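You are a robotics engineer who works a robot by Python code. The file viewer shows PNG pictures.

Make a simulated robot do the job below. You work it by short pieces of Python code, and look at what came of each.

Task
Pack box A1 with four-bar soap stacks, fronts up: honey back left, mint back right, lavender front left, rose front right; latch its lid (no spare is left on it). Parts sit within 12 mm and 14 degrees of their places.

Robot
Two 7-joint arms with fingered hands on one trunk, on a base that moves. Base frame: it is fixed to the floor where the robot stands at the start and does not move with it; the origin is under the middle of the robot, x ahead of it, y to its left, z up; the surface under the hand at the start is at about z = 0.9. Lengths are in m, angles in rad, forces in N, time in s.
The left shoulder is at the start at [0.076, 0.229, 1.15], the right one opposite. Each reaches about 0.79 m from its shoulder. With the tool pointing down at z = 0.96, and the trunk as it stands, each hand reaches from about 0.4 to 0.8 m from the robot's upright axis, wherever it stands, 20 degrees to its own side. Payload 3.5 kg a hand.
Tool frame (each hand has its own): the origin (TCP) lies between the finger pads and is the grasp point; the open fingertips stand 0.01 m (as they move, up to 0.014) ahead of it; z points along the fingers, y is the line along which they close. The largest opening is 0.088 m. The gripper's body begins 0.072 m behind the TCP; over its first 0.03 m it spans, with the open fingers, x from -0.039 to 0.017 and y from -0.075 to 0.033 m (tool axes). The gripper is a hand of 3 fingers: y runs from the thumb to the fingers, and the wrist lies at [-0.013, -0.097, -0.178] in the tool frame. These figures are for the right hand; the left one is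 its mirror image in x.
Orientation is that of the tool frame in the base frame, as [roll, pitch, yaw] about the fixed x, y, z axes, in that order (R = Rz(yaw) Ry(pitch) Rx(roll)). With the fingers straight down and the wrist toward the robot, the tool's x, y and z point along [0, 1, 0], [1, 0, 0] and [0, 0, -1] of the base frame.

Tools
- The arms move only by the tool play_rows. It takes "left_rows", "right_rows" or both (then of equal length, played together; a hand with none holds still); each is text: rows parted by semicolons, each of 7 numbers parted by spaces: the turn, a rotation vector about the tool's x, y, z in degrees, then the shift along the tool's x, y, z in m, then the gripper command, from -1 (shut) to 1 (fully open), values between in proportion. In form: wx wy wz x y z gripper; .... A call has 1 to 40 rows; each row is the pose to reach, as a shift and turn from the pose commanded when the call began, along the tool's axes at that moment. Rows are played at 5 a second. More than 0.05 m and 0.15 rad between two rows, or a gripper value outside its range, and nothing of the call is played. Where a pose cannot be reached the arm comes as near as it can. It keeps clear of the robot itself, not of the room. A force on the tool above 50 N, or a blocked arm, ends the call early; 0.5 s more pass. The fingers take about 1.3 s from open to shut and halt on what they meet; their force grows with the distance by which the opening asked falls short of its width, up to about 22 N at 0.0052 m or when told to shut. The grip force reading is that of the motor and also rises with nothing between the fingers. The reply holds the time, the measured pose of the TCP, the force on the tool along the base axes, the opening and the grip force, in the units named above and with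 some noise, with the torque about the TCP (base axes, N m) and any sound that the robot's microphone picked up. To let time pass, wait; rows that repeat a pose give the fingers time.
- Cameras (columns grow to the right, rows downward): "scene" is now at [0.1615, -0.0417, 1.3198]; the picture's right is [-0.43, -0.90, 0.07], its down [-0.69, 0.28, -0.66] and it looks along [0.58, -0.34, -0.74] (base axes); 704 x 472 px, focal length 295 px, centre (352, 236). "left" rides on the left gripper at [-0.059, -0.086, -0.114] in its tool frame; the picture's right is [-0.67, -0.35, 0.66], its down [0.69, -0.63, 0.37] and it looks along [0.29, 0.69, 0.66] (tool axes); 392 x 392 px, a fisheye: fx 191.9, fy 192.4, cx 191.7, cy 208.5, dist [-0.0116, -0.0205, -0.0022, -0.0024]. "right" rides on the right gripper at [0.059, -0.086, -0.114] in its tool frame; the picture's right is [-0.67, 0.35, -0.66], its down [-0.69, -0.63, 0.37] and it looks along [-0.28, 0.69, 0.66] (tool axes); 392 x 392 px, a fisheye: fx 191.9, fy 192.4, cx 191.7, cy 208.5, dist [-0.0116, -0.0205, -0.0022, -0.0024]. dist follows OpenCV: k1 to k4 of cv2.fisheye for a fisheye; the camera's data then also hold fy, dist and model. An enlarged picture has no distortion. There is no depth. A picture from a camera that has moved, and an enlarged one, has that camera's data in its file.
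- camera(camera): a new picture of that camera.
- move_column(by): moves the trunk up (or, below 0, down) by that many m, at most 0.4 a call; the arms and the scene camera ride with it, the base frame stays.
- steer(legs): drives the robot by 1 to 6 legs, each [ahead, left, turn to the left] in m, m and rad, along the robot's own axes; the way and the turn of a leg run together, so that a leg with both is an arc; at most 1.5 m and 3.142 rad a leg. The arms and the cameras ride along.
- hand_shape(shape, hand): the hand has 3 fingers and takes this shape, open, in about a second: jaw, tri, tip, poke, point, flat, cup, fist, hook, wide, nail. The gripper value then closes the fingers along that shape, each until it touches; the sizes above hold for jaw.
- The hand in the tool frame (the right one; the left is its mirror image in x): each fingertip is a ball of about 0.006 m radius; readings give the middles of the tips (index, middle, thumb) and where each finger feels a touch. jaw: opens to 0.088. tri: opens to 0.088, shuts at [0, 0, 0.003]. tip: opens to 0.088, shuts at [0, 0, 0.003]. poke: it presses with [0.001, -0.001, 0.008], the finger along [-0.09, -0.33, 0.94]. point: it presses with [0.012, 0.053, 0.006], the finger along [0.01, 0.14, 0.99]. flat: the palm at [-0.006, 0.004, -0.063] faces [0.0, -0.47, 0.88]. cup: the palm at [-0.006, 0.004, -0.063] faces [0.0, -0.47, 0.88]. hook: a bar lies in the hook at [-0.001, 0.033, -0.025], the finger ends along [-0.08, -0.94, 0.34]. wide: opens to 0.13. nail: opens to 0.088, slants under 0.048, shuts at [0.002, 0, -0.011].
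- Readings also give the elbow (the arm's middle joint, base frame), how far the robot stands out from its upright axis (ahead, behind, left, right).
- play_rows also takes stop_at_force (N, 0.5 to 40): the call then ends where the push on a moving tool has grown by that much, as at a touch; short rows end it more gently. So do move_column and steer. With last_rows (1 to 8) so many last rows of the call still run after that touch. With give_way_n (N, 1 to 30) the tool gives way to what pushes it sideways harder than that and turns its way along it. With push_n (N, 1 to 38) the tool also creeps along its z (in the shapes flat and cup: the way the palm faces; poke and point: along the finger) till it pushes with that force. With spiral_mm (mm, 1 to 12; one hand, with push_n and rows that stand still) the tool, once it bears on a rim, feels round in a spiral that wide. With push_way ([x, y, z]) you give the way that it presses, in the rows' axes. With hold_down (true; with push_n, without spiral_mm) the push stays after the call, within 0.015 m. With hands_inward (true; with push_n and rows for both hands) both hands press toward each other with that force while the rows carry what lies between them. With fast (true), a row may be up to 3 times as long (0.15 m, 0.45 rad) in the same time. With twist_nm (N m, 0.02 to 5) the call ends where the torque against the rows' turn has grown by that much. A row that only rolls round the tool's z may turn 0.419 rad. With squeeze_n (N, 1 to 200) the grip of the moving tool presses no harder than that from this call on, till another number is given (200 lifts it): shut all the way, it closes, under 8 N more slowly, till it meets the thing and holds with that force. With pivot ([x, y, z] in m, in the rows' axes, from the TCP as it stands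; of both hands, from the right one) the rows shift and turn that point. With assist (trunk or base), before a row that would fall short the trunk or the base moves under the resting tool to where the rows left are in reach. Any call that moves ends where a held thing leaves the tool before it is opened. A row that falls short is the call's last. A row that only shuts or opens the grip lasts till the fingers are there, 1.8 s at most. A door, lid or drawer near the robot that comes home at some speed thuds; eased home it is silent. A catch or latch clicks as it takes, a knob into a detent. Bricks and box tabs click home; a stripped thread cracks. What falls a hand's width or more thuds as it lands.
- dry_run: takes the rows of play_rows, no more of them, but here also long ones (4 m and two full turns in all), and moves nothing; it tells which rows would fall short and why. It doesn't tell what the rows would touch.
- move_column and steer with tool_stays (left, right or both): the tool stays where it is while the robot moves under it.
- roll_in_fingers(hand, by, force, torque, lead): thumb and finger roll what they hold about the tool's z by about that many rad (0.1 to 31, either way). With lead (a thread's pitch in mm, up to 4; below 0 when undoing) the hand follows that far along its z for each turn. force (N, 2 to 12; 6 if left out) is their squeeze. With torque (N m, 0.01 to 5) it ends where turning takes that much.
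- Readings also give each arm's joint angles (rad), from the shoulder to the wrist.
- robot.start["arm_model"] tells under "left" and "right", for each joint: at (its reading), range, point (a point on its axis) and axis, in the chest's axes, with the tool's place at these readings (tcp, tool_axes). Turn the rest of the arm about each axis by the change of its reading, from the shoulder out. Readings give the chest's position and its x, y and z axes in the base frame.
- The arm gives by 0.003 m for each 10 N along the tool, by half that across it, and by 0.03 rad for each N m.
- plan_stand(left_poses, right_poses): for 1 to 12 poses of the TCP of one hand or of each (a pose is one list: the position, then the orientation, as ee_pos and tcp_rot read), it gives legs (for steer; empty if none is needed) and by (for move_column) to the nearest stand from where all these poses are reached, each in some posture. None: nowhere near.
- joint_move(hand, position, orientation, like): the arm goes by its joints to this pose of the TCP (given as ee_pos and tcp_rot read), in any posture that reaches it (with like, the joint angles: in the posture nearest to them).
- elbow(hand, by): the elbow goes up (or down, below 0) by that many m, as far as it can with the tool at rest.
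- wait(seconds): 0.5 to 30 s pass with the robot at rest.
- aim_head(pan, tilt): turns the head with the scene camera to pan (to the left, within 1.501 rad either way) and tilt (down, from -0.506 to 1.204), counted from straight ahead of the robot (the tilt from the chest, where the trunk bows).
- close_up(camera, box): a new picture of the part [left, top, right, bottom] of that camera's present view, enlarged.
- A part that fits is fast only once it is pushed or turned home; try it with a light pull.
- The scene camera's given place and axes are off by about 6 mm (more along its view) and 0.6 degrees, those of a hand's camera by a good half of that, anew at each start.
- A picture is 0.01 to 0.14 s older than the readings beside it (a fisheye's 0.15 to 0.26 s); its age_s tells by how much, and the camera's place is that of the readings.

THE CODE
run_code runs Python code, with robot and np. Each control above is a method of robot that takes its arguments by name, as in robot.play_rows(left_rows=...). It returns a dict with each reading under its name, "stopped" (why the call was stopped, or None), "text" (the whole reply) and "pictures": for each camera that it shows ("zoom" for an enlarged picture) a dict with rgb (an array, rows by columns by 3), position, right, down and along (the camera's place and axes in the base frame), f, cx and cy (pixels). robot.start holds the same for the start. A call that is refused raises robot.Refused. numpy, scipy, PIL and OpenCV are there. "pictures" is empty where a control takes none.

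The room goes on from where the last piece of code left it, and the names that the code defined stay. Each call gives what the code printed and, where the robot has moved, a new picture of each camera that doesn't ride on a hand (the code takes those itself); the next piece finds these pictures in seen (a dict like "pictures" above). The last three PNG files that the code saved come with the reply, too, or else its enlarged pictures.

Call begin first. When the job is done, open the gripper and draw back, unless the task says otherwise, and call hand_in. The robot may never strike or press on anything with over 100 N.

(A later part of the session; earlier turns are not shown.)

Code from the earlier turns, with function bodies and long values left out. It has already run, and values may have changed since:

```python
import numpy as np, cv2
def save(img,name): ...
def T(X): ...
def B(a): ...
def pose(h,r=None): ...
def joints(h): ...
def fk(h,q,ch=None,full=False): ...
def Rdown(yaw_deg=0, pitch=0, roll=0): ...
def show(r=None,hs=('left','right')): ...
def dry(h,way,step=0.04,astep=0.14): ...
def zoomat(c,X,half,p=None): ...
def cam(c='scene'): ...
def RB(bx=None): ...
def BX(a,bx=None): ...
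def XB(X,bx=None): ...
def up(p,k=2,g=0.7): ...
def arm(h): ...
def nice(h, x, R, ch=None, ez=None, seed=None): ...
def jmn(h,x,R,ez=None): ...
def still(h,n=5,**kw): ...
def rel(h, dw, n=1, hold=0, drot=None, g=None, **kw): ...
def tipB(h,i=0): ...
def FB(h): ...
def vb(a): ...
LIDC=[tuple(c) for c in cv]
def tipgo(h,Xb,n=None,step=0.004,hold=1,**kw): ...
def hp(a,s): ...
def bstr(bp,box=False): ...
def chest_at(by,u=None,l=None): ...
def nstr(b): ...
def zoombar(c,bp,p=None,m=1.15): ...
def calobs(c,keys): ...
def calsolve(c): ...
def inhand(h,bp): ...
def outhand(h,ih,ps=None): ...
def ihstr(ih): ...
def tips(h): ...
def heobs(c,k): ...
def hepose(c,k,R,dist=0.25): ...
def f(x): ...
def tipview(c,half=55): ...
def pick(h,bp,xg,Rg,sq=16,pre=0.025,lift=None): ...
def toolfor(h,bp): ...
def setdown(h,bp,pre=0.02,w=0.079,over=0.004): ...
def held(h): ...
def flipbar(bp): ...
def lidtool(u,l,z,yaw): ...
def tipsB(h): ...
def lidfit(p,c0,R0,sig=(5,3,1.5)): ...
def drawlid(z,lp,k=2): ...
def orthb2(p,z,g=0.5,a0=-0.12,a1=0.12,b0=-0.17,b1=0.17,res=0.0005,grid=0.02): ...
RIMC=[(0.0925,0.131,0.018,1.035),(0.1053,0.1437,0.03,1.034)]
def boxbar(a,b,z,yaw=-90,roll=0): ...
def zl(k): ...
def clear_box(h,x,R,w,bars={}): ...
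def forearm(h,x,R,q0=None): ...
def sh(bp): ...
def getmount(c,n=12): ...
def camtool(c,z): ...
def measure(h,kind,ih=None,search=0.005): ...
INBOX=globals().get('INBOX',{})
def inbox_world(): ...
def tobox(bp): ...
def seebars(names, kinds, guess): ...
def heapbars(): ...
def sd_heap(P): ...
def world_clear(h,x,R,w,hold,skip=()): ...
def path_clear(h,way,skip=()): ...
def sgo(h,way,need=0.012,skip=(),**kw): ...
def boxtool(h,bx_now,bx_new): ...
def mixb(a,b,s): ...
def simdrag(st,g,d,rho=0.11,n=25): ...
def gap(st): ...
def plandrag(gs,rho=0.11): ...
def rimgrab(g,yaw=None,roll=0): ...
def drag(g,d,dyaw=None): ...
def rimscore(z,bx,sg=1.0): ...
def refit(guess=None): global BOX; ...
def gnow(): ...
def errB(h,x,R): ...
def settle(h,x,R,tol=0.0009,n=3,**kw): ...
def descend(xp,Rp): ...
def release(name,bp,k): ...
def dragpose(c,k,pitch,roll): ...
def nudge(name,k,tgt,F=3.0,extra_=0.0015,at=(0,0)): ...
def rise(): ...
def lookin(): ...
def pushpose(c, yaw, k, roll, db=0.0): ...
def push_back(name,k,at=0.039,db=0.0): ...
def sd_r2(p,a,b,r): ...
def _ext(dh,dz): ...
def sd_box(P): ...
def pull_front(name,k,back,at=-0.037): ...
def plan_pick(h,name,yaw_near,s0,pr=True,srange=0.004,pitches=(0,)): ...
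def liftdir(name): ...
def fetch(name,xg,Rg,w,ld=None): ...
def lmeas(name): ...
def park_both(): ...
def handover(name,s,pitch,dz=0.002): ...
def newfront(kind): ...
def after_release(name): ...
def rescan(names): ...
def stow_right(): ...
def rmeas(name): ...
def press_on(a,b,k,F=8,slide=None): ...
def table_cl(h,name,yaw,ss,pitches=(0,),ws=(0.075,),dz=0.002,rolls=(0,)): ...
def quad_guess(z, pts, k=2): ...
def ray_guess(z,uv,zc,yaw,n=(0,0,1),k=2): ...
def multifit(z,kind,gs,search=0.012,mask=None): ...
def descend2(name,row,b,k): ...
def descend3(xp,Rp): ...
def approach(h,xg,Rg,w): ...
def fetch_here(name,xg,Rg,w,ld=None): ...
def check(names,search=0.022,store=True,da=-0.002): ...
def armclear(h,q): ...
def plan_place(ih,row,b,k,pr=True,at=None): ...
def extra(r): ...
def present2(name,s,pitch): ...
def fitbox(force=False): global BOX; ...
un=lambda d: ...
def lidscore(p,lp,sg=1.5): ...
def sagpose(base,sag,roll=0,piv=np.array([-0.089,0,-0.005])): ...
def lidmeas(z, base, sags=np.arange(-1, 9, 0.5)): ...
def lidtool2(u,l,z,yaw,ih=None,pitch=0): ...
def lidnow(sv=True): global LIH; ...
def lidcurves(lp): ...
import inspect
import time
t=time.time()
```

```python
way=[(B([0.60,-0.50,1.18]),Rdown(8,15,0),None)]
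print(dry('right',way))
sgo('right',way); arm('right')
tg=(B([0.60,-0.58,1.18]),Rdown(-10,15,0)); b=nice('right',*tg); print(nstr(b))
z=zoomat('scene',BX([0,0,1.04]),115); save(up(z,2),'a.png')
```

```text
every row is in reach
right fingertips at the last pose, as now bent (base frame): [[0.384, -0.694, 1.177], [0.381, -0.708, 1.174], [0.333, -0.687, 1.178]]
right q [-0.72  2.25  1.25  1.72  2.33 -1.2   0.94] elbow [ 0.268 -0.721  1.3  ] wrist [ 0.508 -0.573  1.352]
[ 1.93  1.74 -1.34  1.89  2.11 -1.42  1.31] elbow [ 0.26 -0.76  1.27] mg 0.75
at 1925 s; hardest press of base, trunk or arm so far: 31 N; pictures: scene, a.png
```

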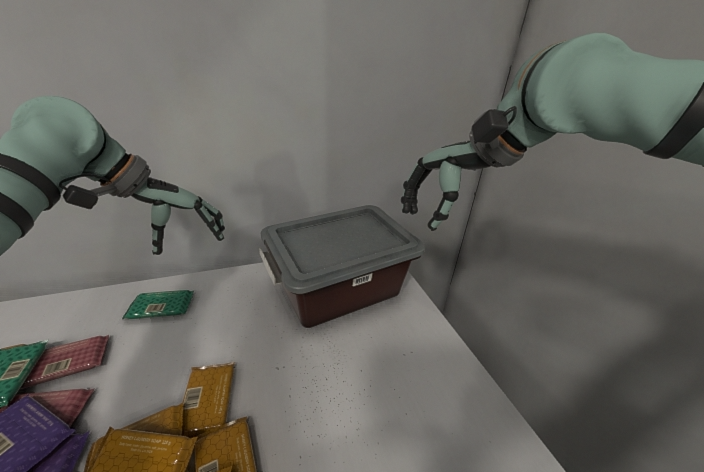

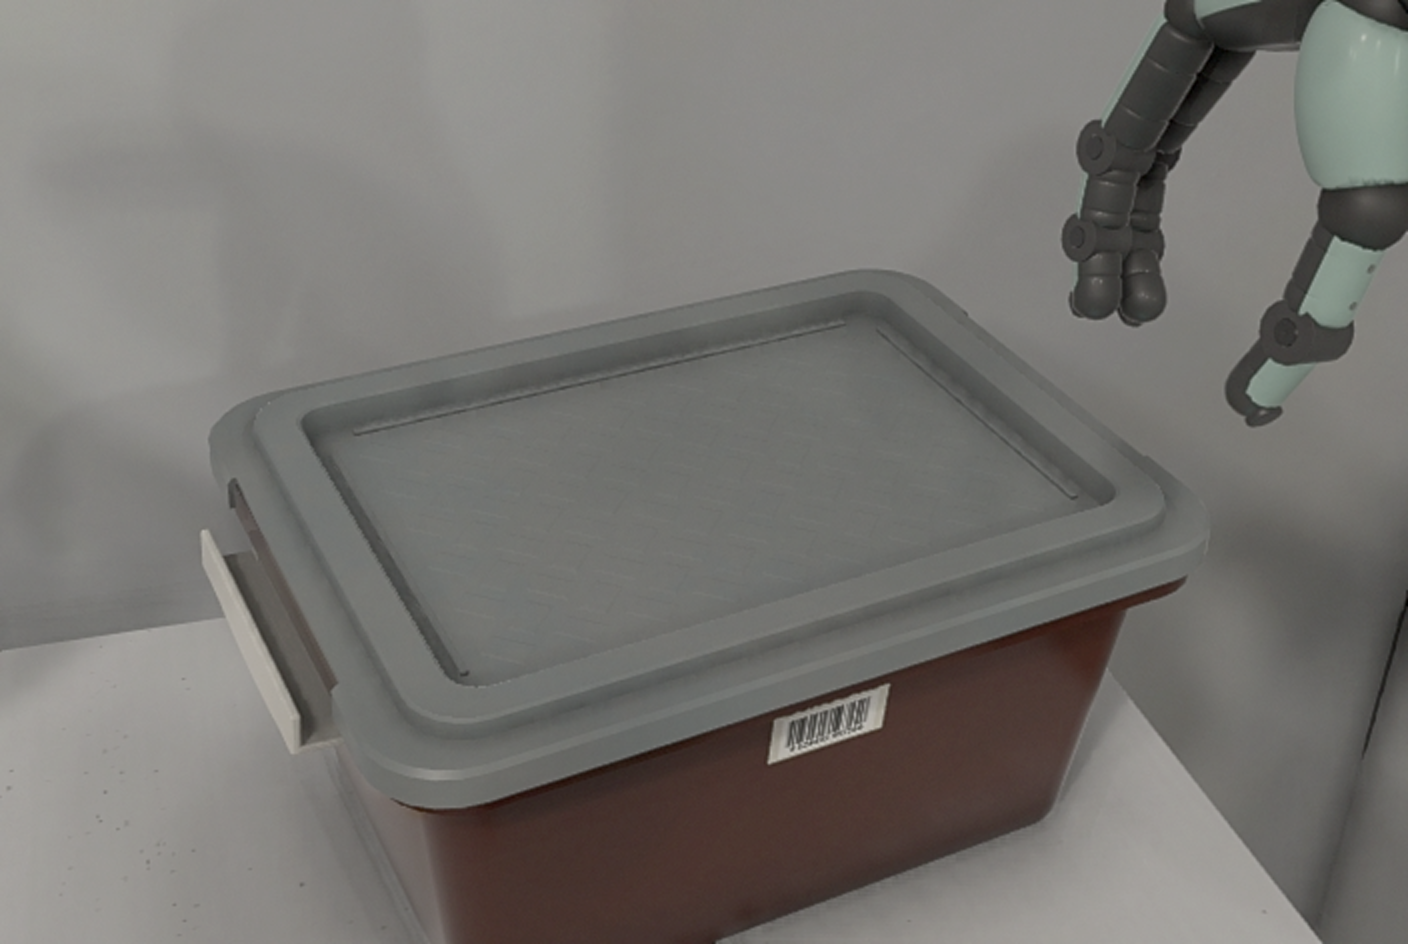

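```python
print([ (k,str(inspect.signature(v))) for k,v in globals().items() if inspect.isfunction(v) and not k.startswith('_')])
base=(BX([0,0,1.046]),RB())
for s in (np.arange(-1.5,2.1,0.5),):
    lp=lidmeas(z,base,sags=s); Rb=RB().T@lp[1]; print('lid in box',(XB(lp[0])*1000).round(1),'yaw %.2f'%np.degrees(np.arctan2(Rb[1,0],Rb[0,0])),'n',Rb[:,2].round(3))
im=drawlid(z,lp); save(im,'a.png'); print(LIDC, RIMC)
```

```text
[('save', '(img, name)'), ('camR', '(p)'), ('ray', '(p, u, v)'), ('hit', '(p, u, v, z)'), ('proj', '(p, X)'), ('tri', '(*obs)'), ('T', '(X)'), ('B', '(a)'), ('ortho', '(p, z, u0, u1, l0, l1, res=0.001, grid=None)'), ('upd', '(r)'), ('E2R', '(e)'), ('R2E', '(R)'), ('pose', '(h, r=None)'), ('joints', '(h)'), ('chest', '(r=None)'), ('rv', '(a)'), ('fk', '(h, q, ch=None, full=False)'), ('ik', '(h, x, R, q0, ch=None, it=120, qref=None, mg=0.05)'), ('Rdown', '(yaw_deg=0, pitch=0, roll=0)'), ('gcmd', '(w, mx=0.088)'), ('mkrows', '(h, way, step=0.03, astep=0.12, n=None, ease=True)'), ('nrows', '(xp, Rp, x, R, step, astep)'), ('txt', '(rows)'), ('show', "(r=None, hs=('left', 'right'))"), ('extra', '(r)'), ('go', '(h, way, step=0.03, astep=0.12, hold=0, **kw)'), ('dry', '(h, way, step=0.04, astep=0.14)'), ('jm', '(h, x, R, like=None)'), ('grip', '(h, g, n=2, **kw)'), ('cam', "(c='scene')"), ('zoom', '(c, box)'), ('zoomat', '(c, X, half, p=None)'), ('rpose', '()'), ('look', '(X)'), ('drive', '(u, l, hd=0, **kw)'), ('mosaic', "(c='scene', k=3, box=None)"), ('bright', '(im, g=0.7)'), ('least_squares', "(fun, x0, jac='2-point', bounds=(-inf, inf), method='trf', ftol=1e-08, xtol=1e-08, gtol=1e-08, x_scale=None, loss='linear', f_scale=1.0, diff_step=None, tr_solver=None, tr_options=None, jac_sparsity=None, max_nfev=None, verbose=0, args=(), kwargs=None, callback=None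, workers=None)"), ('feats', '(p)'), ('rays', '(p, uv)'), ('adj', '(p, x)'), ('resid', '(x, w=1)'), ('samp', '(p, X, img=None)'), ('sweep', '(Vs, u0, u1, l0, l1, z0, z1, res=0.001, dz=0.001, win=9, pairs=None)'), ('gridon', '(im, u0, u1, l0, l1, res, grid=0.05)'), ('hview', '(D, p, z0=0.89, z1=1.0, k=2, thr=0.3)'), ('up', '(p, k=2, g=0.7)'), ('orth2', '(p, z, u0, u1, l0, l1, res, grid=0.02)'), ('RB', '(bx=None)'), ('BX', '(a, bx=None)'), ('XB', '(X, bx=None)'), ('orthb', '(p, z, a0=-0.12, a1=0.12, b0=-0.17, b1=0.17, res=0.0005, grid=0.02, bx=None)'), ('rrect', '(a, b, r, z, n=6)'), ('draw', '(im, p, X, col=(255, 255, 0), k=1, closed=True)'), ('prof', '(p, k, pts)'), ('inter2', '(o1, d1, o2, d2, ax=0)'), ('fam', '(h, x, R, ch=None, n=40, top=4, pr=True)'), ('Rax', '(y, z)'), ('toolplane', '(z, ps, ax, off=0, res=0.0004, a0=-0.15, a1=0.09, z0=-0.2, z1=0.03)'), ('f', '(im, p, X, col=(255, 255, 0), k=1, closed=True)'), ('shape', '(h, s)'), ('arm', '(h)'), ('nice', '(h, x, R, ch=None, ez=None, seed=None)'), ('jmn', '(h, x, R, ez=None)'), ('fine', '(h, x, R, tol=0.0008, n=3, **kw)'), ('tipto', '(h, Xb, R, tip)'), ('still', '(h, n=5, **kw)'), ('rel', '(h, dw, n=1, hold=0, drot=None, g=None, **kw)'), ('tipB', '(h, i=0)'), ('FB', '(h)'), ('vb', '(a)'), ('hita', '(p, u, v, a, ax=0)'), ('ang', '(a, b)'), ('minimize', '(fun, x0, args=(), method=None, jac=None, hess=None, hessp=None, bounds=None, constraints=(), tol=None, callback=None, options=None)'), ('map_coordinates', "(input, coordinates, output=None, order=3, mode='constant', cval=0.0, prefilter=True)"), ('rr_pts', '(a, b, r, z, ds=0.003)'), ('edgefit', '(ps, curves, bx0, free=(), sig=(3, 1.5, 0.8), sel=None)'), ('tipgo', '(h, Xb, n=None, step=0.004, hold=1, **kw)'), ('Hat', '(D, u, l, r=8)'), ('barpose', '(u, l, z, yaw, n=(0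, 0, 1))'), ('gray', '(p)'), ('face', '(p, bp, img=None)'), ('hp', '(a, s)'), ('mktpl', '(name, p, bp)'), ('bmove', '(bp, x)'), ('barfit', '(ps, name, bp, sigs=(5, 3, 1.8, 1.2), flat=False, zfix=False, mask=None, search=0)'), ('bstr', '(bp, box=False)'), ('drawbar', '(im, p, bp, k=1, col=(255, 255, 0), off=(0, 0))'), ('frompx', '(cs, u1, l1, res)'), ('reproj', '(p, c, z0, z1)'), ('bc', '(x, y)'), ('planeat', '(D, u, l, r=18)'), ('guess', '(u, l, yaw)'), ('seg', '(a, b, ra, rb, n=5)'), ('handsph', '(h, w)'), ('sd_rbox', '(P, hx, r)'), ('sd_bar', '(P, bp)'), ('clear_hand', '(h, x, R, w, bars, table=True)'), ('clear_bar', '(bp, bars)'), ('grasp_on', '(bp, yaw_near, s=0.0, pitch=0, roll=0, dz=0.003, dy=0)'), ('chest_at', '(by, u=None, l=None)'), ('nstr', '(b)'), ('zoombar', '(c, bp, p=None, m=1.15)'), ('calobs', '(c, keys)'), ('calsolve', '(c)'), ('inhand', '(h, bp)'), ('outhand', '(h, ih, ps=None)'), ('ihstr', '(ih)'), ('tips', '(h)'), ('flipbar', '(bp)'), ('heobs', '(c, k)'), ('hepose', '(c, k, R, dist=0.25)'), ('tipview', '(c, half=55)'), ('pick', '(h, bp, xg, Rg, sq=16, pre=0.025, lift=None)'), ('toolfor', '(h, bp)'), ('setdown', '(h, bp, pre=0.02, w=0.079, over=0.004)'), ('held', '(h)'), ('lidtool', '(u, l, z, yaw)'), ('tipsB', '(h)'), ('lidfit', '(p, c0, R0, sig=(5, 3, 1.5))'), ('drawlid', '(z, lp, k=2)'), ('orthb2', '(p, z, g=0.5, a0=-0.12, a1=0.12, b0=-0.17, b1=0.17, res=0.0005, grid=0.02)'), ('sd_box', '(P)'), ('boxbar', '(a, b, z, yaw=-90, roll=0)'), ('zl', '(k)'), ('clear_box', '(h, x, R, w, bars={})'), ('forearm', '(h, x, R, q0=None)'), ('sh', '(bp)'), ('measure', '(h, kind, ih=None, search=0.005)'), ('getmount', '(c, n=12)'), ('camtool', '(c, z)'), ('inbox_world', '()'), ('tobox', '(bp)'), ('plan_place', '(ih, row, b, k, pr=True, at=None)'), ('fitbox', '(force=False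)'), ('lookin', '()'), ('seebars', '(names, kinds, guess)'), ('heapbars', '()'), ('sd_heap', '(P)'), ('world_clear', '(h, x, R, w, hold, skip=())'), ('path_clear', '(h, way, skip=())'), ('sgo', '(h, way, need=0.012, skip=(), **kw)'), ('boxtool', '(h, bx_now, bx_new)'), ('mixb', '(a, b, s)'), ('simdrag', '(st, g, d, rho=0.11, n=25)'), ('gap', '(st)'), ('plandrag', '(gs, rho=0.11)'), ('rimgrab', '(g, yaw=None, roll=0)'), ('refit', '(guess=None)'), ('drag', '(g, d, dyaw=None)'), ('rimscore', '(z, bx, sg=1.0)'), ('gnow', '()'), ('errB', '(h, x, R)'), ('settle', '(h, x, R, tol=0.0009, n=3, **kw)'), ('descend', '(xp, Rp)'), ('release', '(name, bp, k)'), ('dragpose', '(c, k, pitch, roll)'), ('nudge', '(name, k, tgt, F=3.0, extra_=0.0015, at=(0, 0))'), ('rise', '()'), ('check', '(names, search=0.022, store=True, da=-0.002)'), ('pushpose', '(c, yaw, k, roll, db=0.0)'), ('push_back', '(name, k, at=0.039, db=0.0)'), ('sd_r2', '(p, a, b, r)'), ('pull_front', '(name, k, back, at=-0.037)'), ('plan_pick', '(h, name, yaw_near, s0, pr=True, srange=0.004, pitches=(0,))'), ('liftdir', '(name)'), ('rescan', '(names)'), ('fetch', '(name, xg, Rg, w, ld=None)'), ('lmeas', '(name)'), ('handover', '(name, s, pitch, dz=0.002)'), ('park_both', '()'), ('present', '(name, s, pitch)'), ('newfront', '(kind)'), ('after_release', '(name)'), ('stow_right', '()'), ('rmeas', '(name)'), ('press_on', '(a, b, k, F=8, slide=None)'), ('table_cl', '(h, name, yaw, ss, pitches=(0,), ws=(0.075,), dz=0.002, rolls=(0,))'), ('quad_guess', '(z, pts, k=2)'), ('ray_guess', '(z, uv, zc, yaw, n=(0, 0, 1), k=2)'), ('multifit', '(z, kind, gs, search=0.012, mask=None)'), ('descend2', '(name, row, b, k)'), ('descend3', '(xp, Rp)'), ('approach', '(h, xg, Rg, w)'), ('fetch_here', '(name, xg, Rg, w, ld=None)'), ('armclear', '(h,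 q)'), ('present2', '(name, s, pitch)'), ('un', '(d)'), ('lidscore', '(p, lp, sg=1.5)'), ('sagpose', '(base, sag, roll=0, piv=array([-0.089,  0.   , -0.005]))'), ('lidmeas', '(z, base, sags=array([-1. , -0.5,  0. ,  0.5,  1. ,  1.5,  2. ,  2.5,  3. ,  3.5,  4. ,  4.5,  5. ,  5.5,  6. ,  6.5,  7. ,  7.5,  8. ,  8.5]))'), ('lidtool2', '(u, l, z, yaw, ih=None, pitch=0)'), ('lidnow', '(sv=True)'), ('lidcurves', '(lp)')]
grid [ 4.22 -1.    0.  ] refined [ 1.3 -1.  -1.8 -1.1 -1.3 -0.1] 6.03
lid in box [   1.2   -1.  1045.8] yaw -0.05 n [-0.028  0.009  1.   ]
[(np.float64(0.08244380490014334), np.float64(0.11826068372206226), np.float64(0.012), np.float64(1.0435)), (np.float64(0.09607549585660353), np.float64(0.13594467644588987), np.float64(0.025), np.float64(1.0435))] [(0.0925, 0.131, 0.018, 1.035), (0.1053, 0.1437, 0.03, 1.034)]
at 1925 s; hardest press of base, trunk or arm so far: 31 N; pictures: a.png
```

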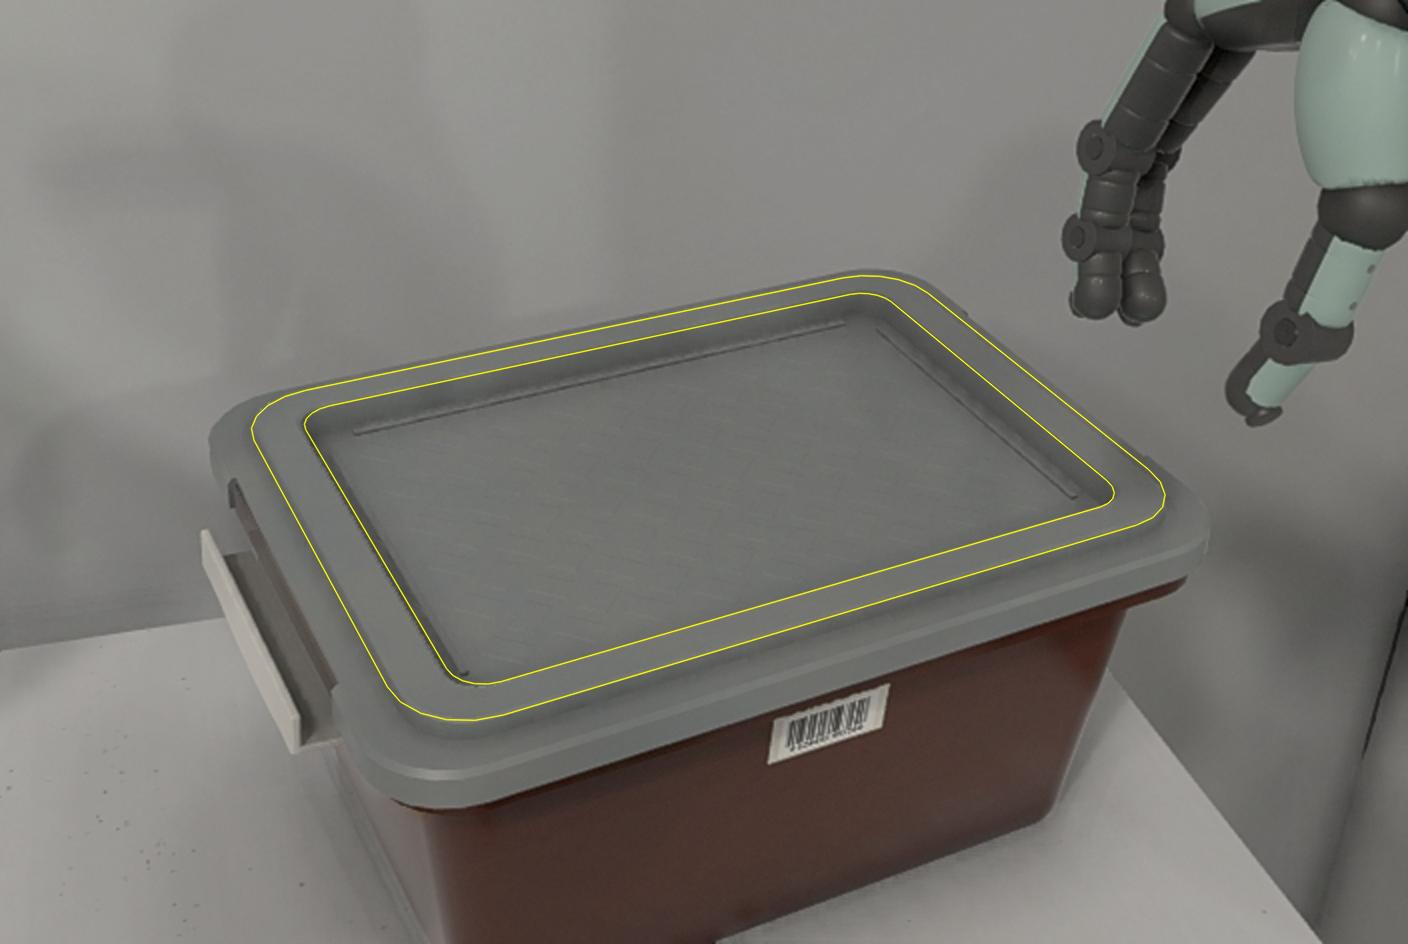

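```python
print([zl(k) for k in range(4)]); print({k:bstr(v,True) if False else v for k,v in list(INBOX.items())[-2:]})
q0=np.array(joints('right')); q1=np.array(b[1]) if len(b)>1 and np.ndim(b[1])==1 and len(b[1])==7 else None
print(type(b),[np.shape(x) for x in b])
print(fk('right',q0,full=True))
```

```text
[0.9115, 0.9275, 0.9435, 0.9595]
{'L5': (array([-0.0375,  0.0588,  0.9595]), array([[-0.0049, -1.    ,  0.    ],
       [ 1.    , -0.0049,  0.    ],
       [ 0.    ,  0.    ,  1.    ]])), 'R5': (array([-0.0375, -0.0627,  0.9595]), array([[-0.012 , -0.9999,  0.    ],
       [ 0.9999, -0.012 ,  0.    ],
       [ 0.    ,  0.    ,  1.    ]]))}
<class 'tuple'> [(), (7,), (3,), ()]
(array([ 0.3547, -0.6929,  1.1837]), array([[ 0.2453,  0.9672,  0.0663],
       [ 0.9334, -0.2541,  0.2536],
       [ 0.2621, -0.0004, -0.965 ]]), array([[-0.0213, -0.4543,  1.1377],
       [-0.0579, -0.5104,  1.1444],
       [-0.059 , -0.5888,  1.1894],
       [-0.0332, -0.7685,  1.3004],
       [ 0.0589, -0.7712,  1.3272],
       [ 0.2461, -0.7252,  1.352 ],
       [ 0.2811, -0.7225,  1.3096]]), array([[-0.3256, -0.899 ,  0.2929],
       [-0.5238,  0.4294,  0.7357],
       [-0.011 , -0.867 ,  0.4982],
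       [-0.2313,  0.4869,  0.8422],
       [ 0.9632,  0.2363,  0.128 ],
       [ 0.7058, -0.6994, -0.1124],
       [ 0.635 ,  0.0496, -0.7709]]))
at 1925 s; hardest press of base, trunk or arm so far: 31 N; pictures: none, as the robot has not moved
```

```python
for s in np.linspace(0,1,9):
    q=q0+(q1-q0)*s; f_=fk('right',q,full=True); print(round(s,2),'tcp',T(f_[0]).round(3),'elbow',T(f_[2][3]).round(3),'wrist',T(f_[2][5]).round(3))
```

```text
0.0 tcp [ 0.596 -0.501  1.184] elbow [ 0.267 -0.721  1.3  ] wrist [ 0.508 -0.573  1.352]
0.12 tcp [ 0.59  -0.553  1.202] elbow [ 0.236 -0.73   1.308] wrist [ 0.487 -0.604  1.369]
0.25 tcp [ 0.582 -0.599  1.213] elbow [ 0.211 -0.742  1.302] wrist [ 0.468 -0.637  1.376]
0.38 tcp [ 0.576 -0.633  1.213] elbow [ 0.195 -0.755  1.288] wrist [ 0.455 -0.666  1.373]
0.5 tcp [ 0.574 -0.65   1.204] elbow [ 0.192 -0.765  1.27 ] wrist [ 0.452 -0.685  1.363]
0.62 tcp [ 0.579 -0.649  1.192] elbow [ 0.201 -0.772  1.255] wrist [ 0.459 -0.689  1.351]
0.75 tcp [ 0.588 -0.632  1.182] elbow [ 0.219 -0.773  1.247] wrist [ 0.472 -0.678  1.343]
0.88 tcp [ 0.596 -0.606  1.178] elbow [ 0.239 -0.769  1.251] wrist [ 0.486 -0.653  1.342]
1.0 tcp [ 0.6  -0.58  1.18] elbow [ 0.257 -0.759  1.266] wrist [ 0.494 -0.621  1.348]
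at 1925 s; hardest press of base, trunk or arm so far: 31 N; pictures: none, as the robot has not moved
```

```python
jmn('right',*tg); arm('right'); show(hs=('right',))
for P,Rr in [(B([0.78,-0.76,1.0]),Rdown(-10,25,0)),(B([0.76,-0.76,1.02]),Rdown(0,25,0)),(B([0.76,-0.74,1.02]),Rdown(-10,20,0))]:
    b=nice('right',P,Rr); print(nstr(b) if b is not None else None, 'cam',XB(P+Rr@np.array([0.059,-0.086,-0.114])).round(3))
    print(dry('right',[(B([0.66,-0.72,1.12]),Rr,None),(P,Rr,None)]).split('\n')[0] if isinstance(dry('right',[(P,Rr,None)]),str) else '')
```

```text
like [ 1.93  1.74 -1.34  1.89  2.11 -1.42  1.31] elbow [ 0.26 -0.76  1.27] mg 0.75
elbow path z min 1.247 tcp z min 1.178 u max 0.6
right q [ 1.88  1.74 -1.26  1.9   2.12 -1.46  1.33] elbow [ 0.256 -0.758  1.263] wrist [ 0.492 -0.619  1.352]
right q [ 1.88  1.74 -1.26  1.9   2.12 -1.46  1.33] elbow [ 0.256 -0.758  1.263] wrist [ 0.492 -0.619  1.352]
r T [ 0.6002 -0.5805  1.1793] y [ 0.985 -0.174 -0.004] z [ 0.041  0.256 -0.966] F [ 0.3 -0.3  0.1] op 0.0379 gf 0.1
None cam [-0.136 -0.273  1.128]
right hand would fall short: row 10 (row 10: the arm is stretched; short by 0.007 m and 0.0 rad; the last pose is in reach with the trunk moved by -0.05 m; with assist the robot looks for a place from which the rows are in reach)
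None cam [-0.16  -0.284  1.148]
right hand would fall short: row 9 (row 9: the arm is stretched; short by 0.017 m and 0.0 rad; the last pose is in reach with the trunk moved by -0.05 m; with assist the robot looks for a place from which the rows are in reach)
[ 1.27  1.22 -0.81  0.79  2.06 -1.24  0.4 ] elbow [ 0.38 -0.72  1.15] mg 0.80 cam [-0.148 -0.239  1.147]
every row is in reach
at 1929 s; hardest press of base, trunk or arm so far: 31 N; pictures: scene
```

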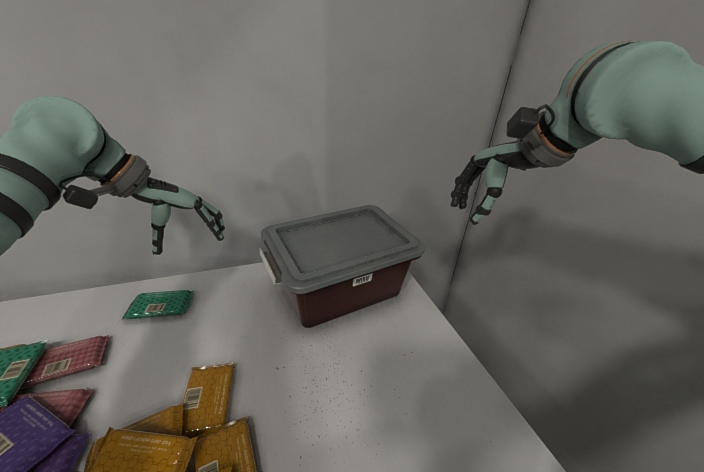

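```python
Rr=Rdown(-10,20,0)
sgo('right',[(B([0.66,-0.72,1.12]),Rr,None),(B([0.76,-0.74,1.02]),Rr,None)]); arm('right'); show(hs=('right',))
p=cam('right'); save(up(p,2),'a.png')
z1=zoomat('right',BX([0.02,-0.145,1.03]),55); save(up(z1,2),'b.png')
z2=zoomat('right',BX([0.075,-0.145,1.03]),33); save(up(z2,2),'c.png')
```

```text
right q [ 1.47  1.31 -1.32  0.83  2.36 -1.06  0.3 ] elbow [ 0.371 -0.72   1.184] wrist [ 0.649 -0.792  1.188]
r T [ 0.7604 -0.7395  1.0226] y [ 0.985 -0.171  0.004] z [ 0.062  0.336 -0.94 ] F [-0.5 -0.2 -0.2] op 0.0379 gf 0.1
at 1931 s; hardest press of base, trunk or arm so far: 31 N; pictures: scene, a.png, b.png, c.png
```

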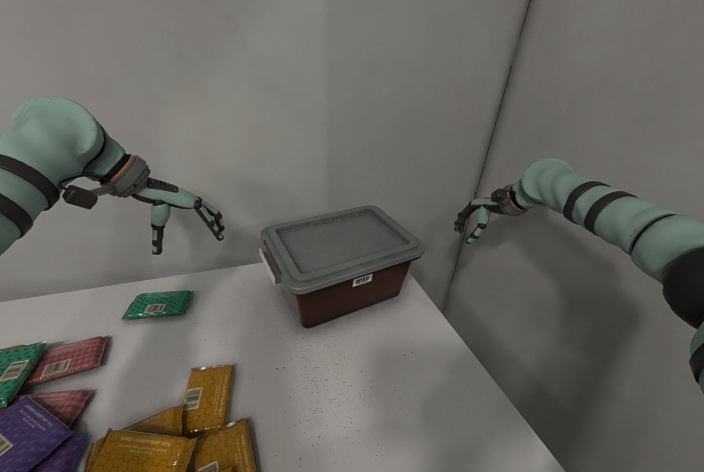

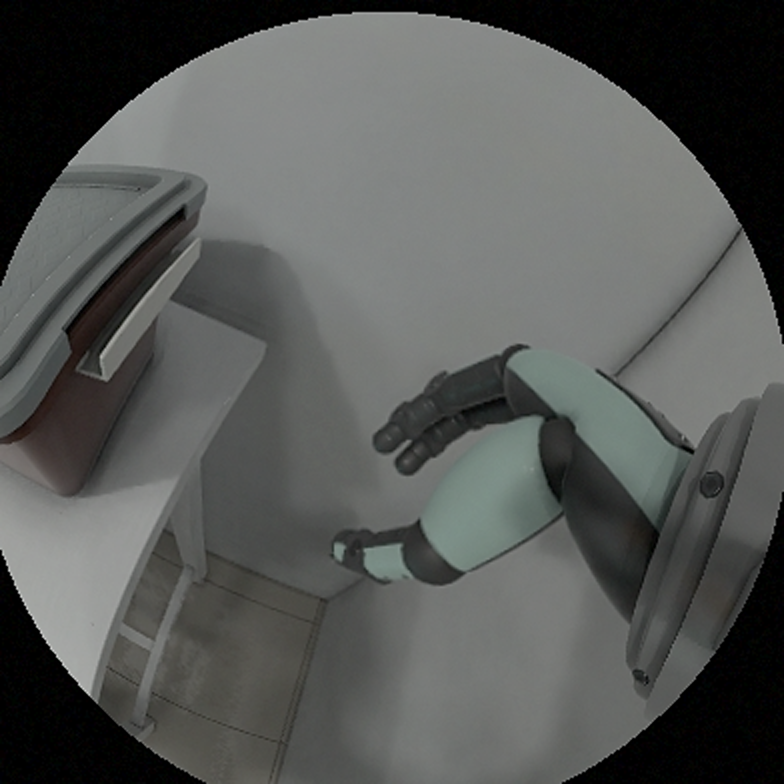

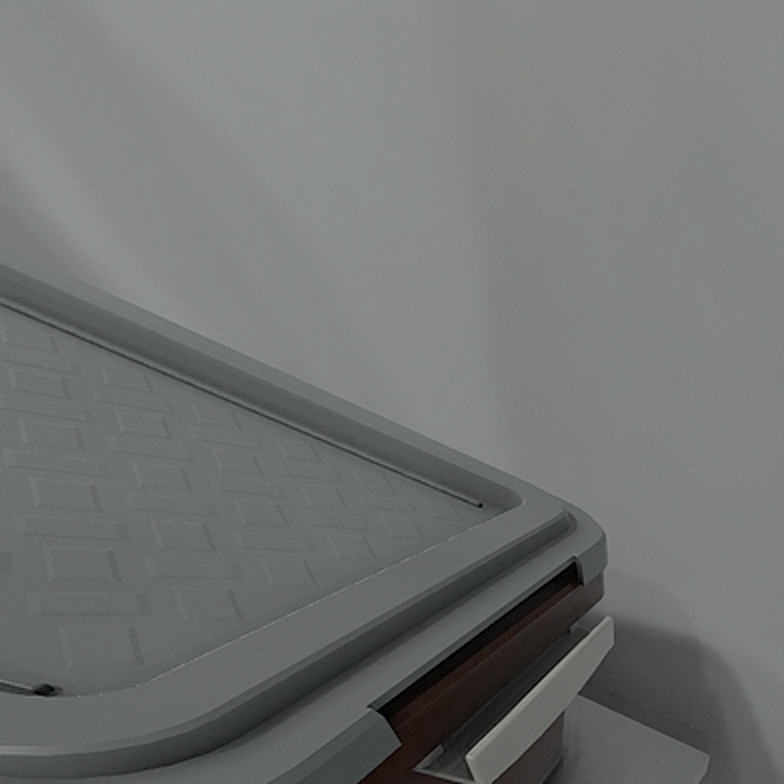

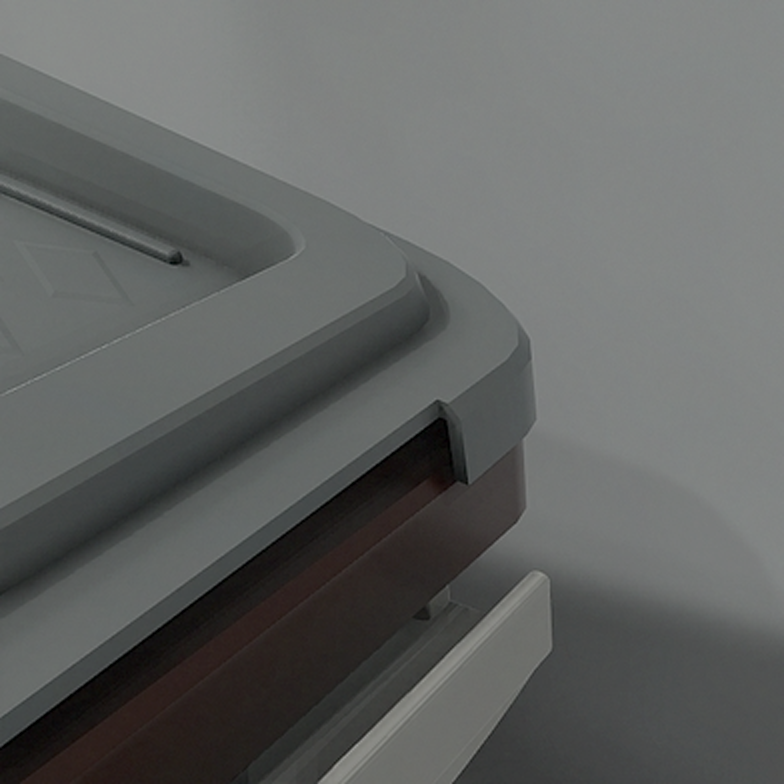

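```python
Rp=Rdown(-10,8,0)
P=BX([0.035,-0.075,1.065]); b=nice('right',P,Rp); print(T(P),nstr(b) if b is not None else None)
way=[(B([0.76,-0.72,1.11]),Rp,-1),(BX([0.035,-0.075,1.11]),Rp,-1),(P,Rp,-1)]
print(dry('right',way))
sgo('right',way); arm('right'); show(hs=('right',)); print(tipsB('right'))
r=rel('right',[0,0,-0.025],n=12,stop_at_force=2.5); show(hs=('right',)); print(tipsB('right'),FB('right'))
z=zoomat('scene',BX([0,0,1.04]),115); save(up(z,2),'a.png'); save(up(cam('right'),2),'b.png')
```

```text
[ 0.8301 -0.5149  1.065 ] [ 1.65  0.87 -1.12  0.88  1.68 -1.34  1.  ] elbow [ 0.46 -0.61  1.19] mg 1.05
every row is in reach
right fingertips at the last pose, as now bent (base frame): [[0.591, -0.805, 1.061], [0.582, -0.818, 1.06], [0.544, -0.783, 1.062]]
right q [ 1.82  0.92 -1.54  0.91  1.91 -1.15  0.98] elbow [ 0.444 -0.613  1.227] wrist [ 0.727 -0.531  1.241]
r T [ 0.8296 -0.5121  1.0634] y [ 0.984 -0.176 -0.001] z [ 0.024  0.138 -0.99 ] F [-0.3 -0.4 -0.3] op 0.0002 gf 22.6
[[0.0351, -0.0667, 1.0614], [0.0302, -0.0814, 1.0597], [0.0353, -0.0746, 1.0632]]
STOPPED: stopped in row 9 (right hand): the force on the tool changed by as much as was asked; the commanded pose now lies on the row's line, as far along as the tool got
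r T [ 0.8322 -0.514   1.0496] y [ 0.984 -0.176 -0.002] z [ 0.023  0.139 -0.99 ] F [ 0.6 -0.3  0.7] op 0.0002 gf 22.4
[[0.0373, -0.0691, 1.0476], [0.0323, -0.0838, 1.0459], [0.0375, -0.0769, 1.0494]] [ 0.5 -0.4  0.7]
at 1937 s; hardest press of base, trunk or arm so far: 31 N; pictures: scene, a.png, b.png
```

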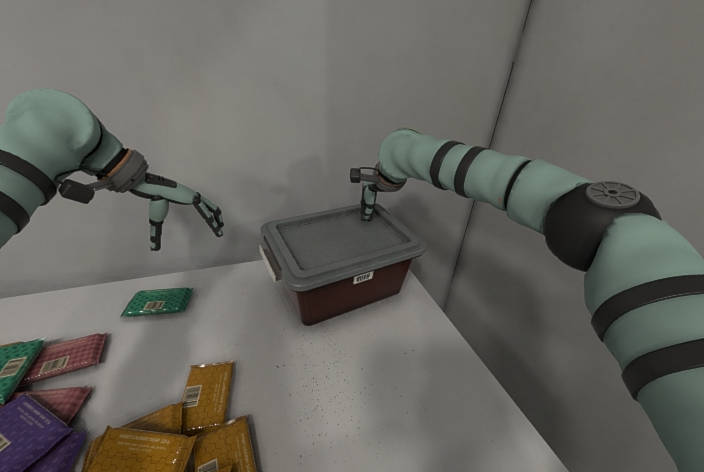

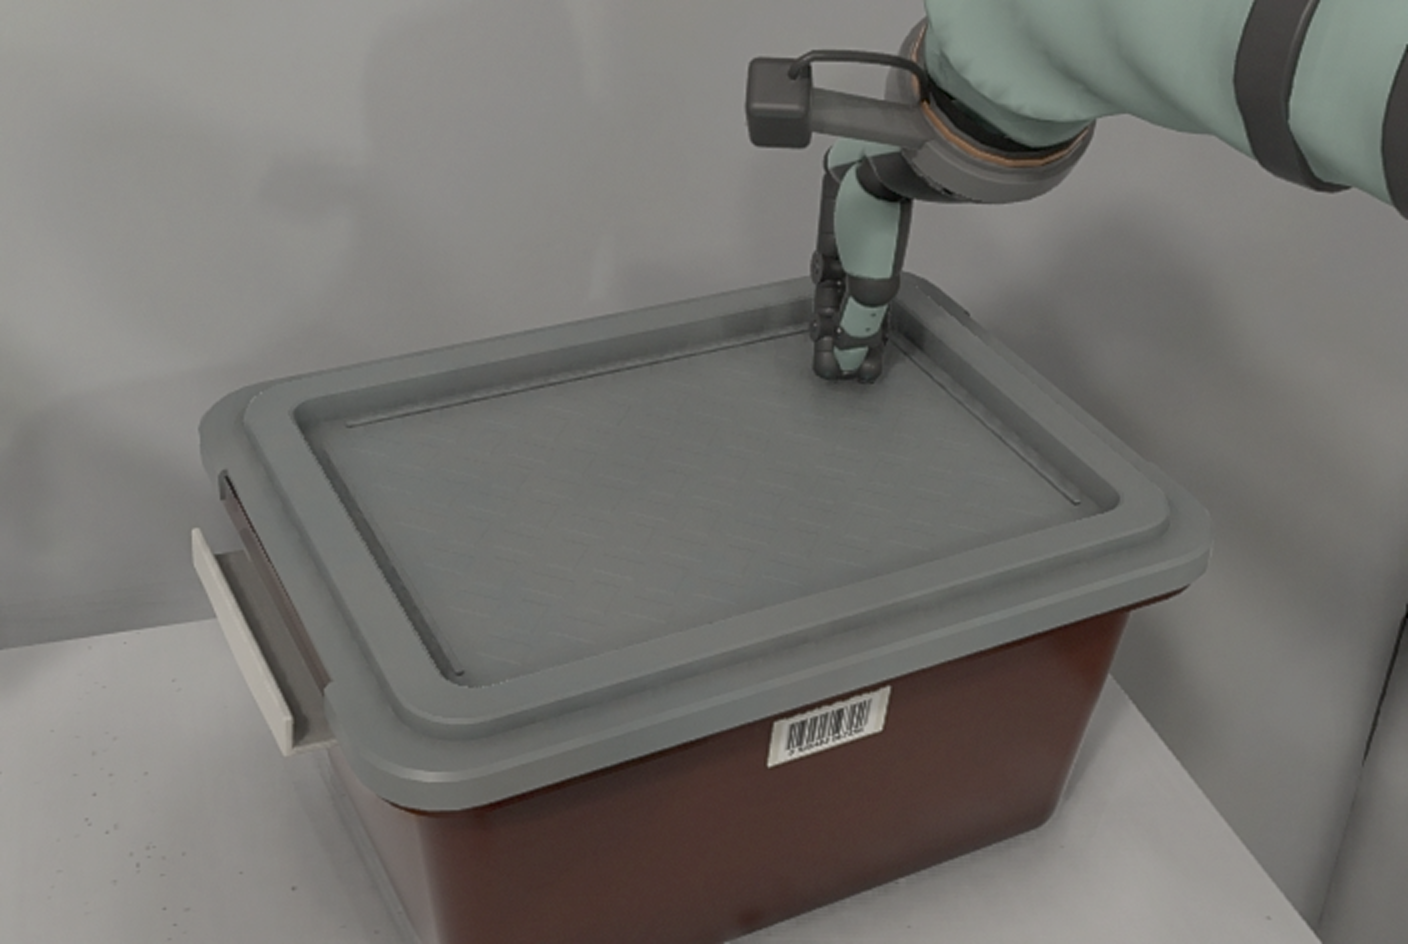

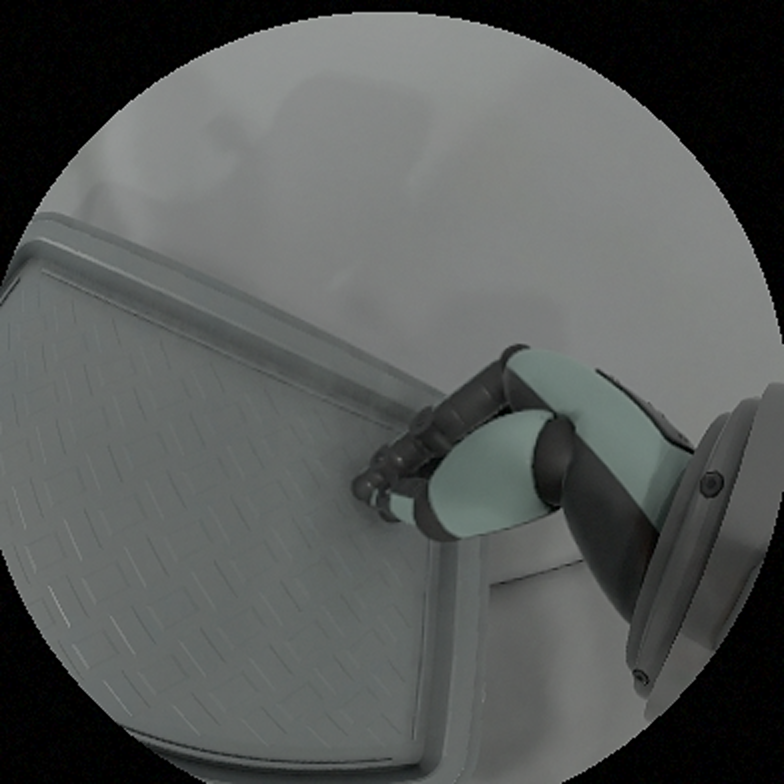

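```python
x,R=pose('right'); pw=list(R.T@np.array([0,0,-1.0]))
r=still('right',5,push_n=4,push_way=pw); print(tipsB('right'),FB('right'))
r=rel('right',vb(np.array([0.003,-0.0012,0])),n=6,hold=5,push_n=4,push_way=pw); show(hs=('right',)); print(tipsB('right'),FB('right'))
z=zoomat('scene',BX([0,0,1.04]),115); save(up(z,2),'a.png')
z2=zoomat('scene',BX([0.0,0.145,1.03]),45); save(up(z2,2),'b.png')
```

```text
[[0.036, -0.0704, 1.0482], [0.0318, -0.0844, 1.0479], [0.0362, -0.0783, 1.05]] [ 0.8 -0.6  3.9]
r T [ 0.834  -0.5171  1.0449] y [ 0.984 -0.176 -0.001] z [ 0.024  0.138 -0.99 ] F [ 0.2 -0.4  4.9] op 0.0002 gf 22.2
[[0.0386, -0.0724, 1.0429], [0.0344, -0.0864, 1.0426], [0.0388, -0.0802, 1.0447]] [ 0.1 -0.4  4.9]
at 1941 s; hardest press of base, trunk or arm so far: 31 N; pictures: scene, a.png, b.png
```

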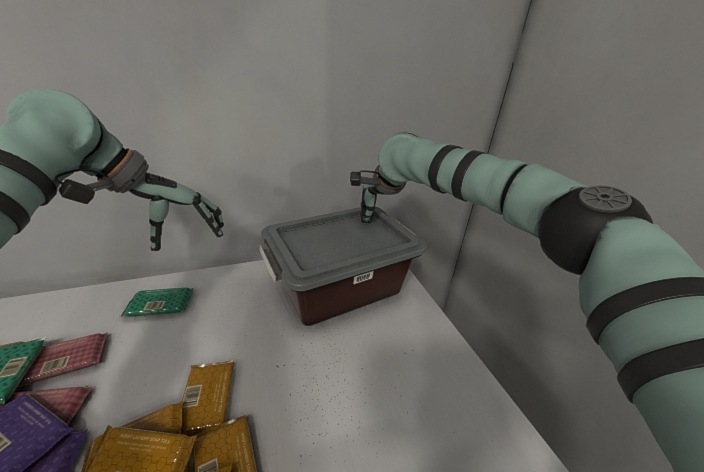

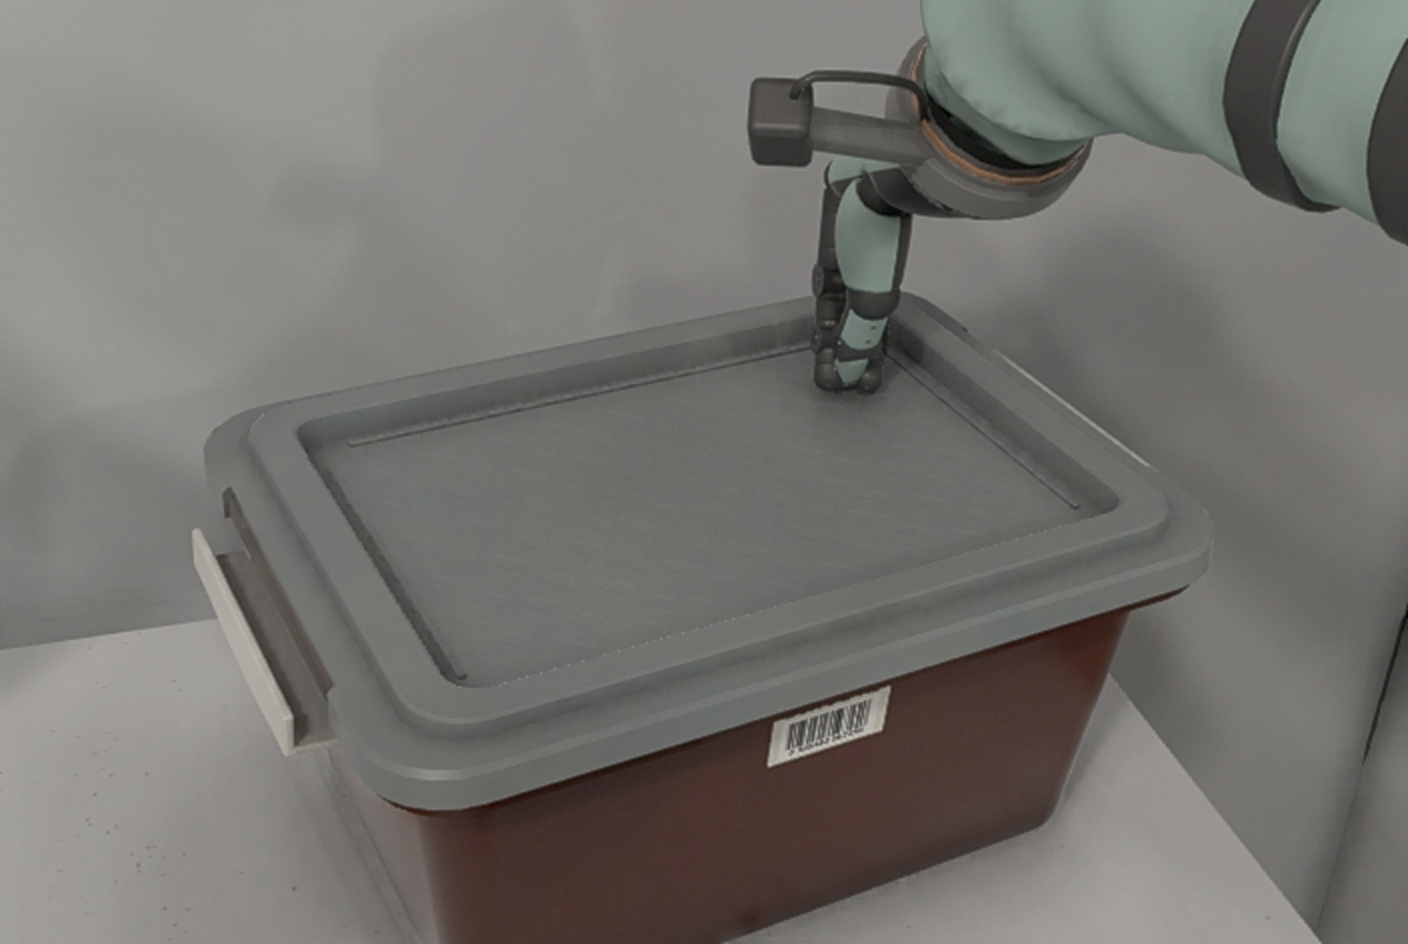

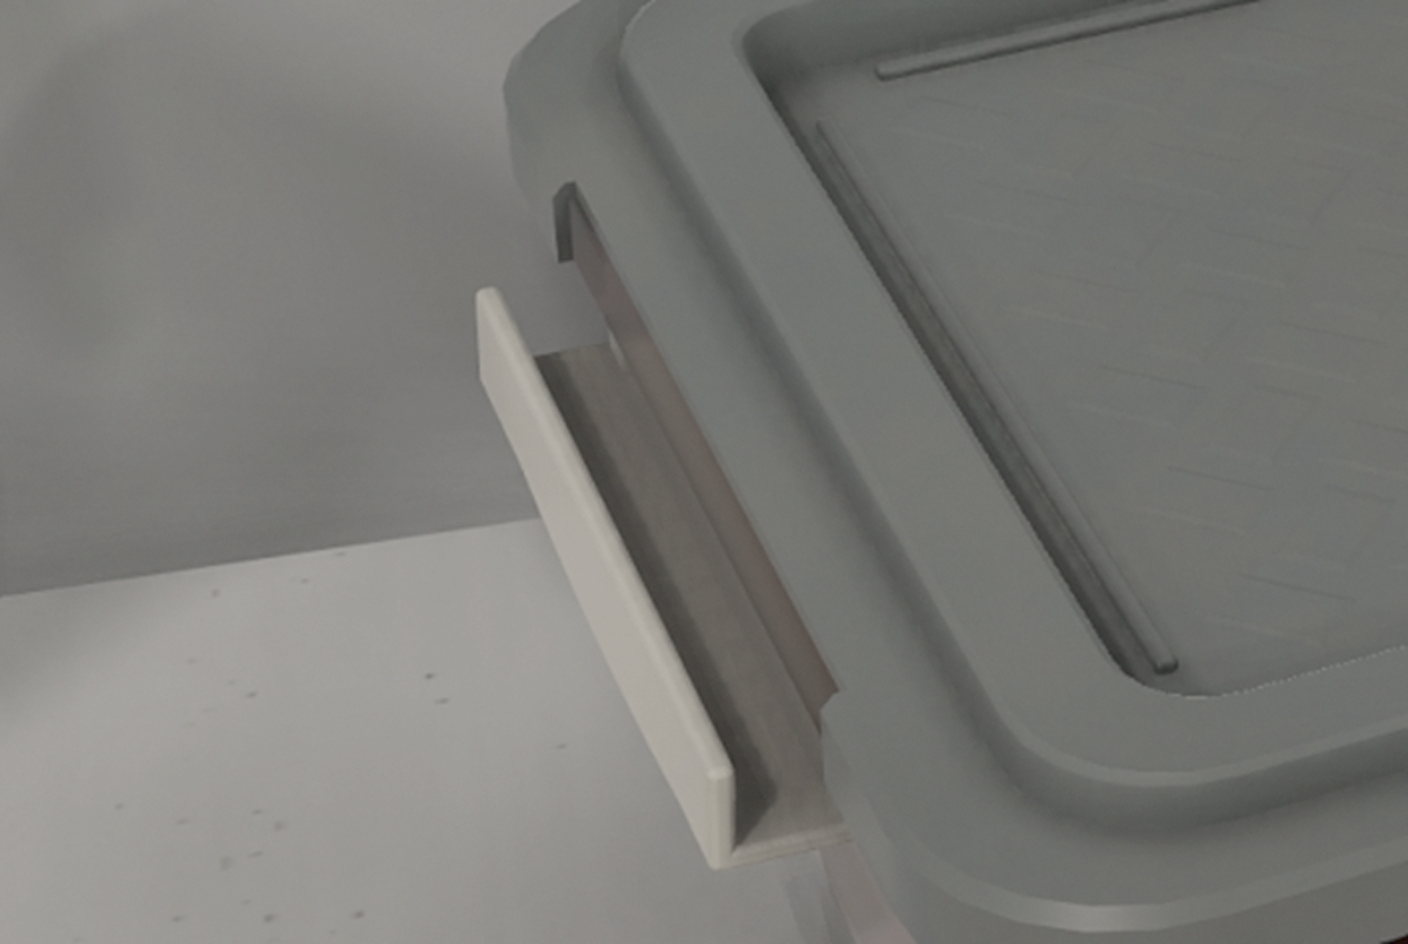

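```python
def lidchk(sv=True):
    z=zoomat('scene',BX([0,0,1.04]),115); lp=lidmeas(z,(BX([0,0,1.0435]),RB()),sags=np.arange(-1.5,2.1,0.5)); Rb=RB().T@lp[1]
    print('lid in box',(XB(lp[0])*1000).round(1),'yaw %.2f'%np.degrees(np.arctan2(Rb[1,0],Rb[0,0])),'n',Rb[:,2].round(3))
    if sv: save(drawlid(z,lp),'a.png')
    return lp,z
r=rel('right',[0,0,0.012],n=2)
tipgo('right',[0.0,-0.01,1.055],step=0.015)
r=rel('right',[0,0,-0.02],n=10,stop_at_force=2.5); print(tipsB('right'),FB('right'))
r=still('right',8,push_n=15,push_way=pw); print(tipsB('right'),FB('right'))
lp,z=lidchk()
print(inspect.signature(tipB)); show()
```

```text
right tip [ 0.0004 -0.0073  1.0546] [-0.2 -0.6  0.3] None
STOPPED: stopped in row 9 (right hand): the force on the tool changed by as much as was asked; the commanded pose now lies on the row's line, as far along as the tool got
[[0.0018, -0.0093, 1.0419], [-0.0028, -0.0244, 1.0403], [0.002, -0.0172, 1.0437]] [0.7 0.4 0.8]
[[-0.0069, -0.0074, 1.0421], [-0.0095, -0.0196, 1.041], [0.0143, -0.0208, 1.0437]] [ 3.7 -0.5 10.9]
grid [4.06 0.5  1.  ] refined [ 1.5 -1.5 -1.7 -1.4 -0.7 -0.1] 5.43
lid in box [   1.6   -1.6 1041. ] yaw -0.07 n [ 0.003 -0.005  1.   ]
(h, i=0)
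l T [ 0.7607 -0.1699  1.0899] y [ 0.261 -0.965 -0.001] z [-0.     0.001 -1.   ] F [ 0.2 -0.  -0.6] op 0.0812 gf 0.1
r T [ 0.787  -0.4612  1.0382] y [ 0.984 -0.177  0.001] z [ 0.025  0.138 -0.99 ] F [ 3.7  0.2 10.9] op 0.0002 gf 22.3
at 1947 s; hardest press of base, trunk or arm so far: 31 N; pictures: scene, a.png
```

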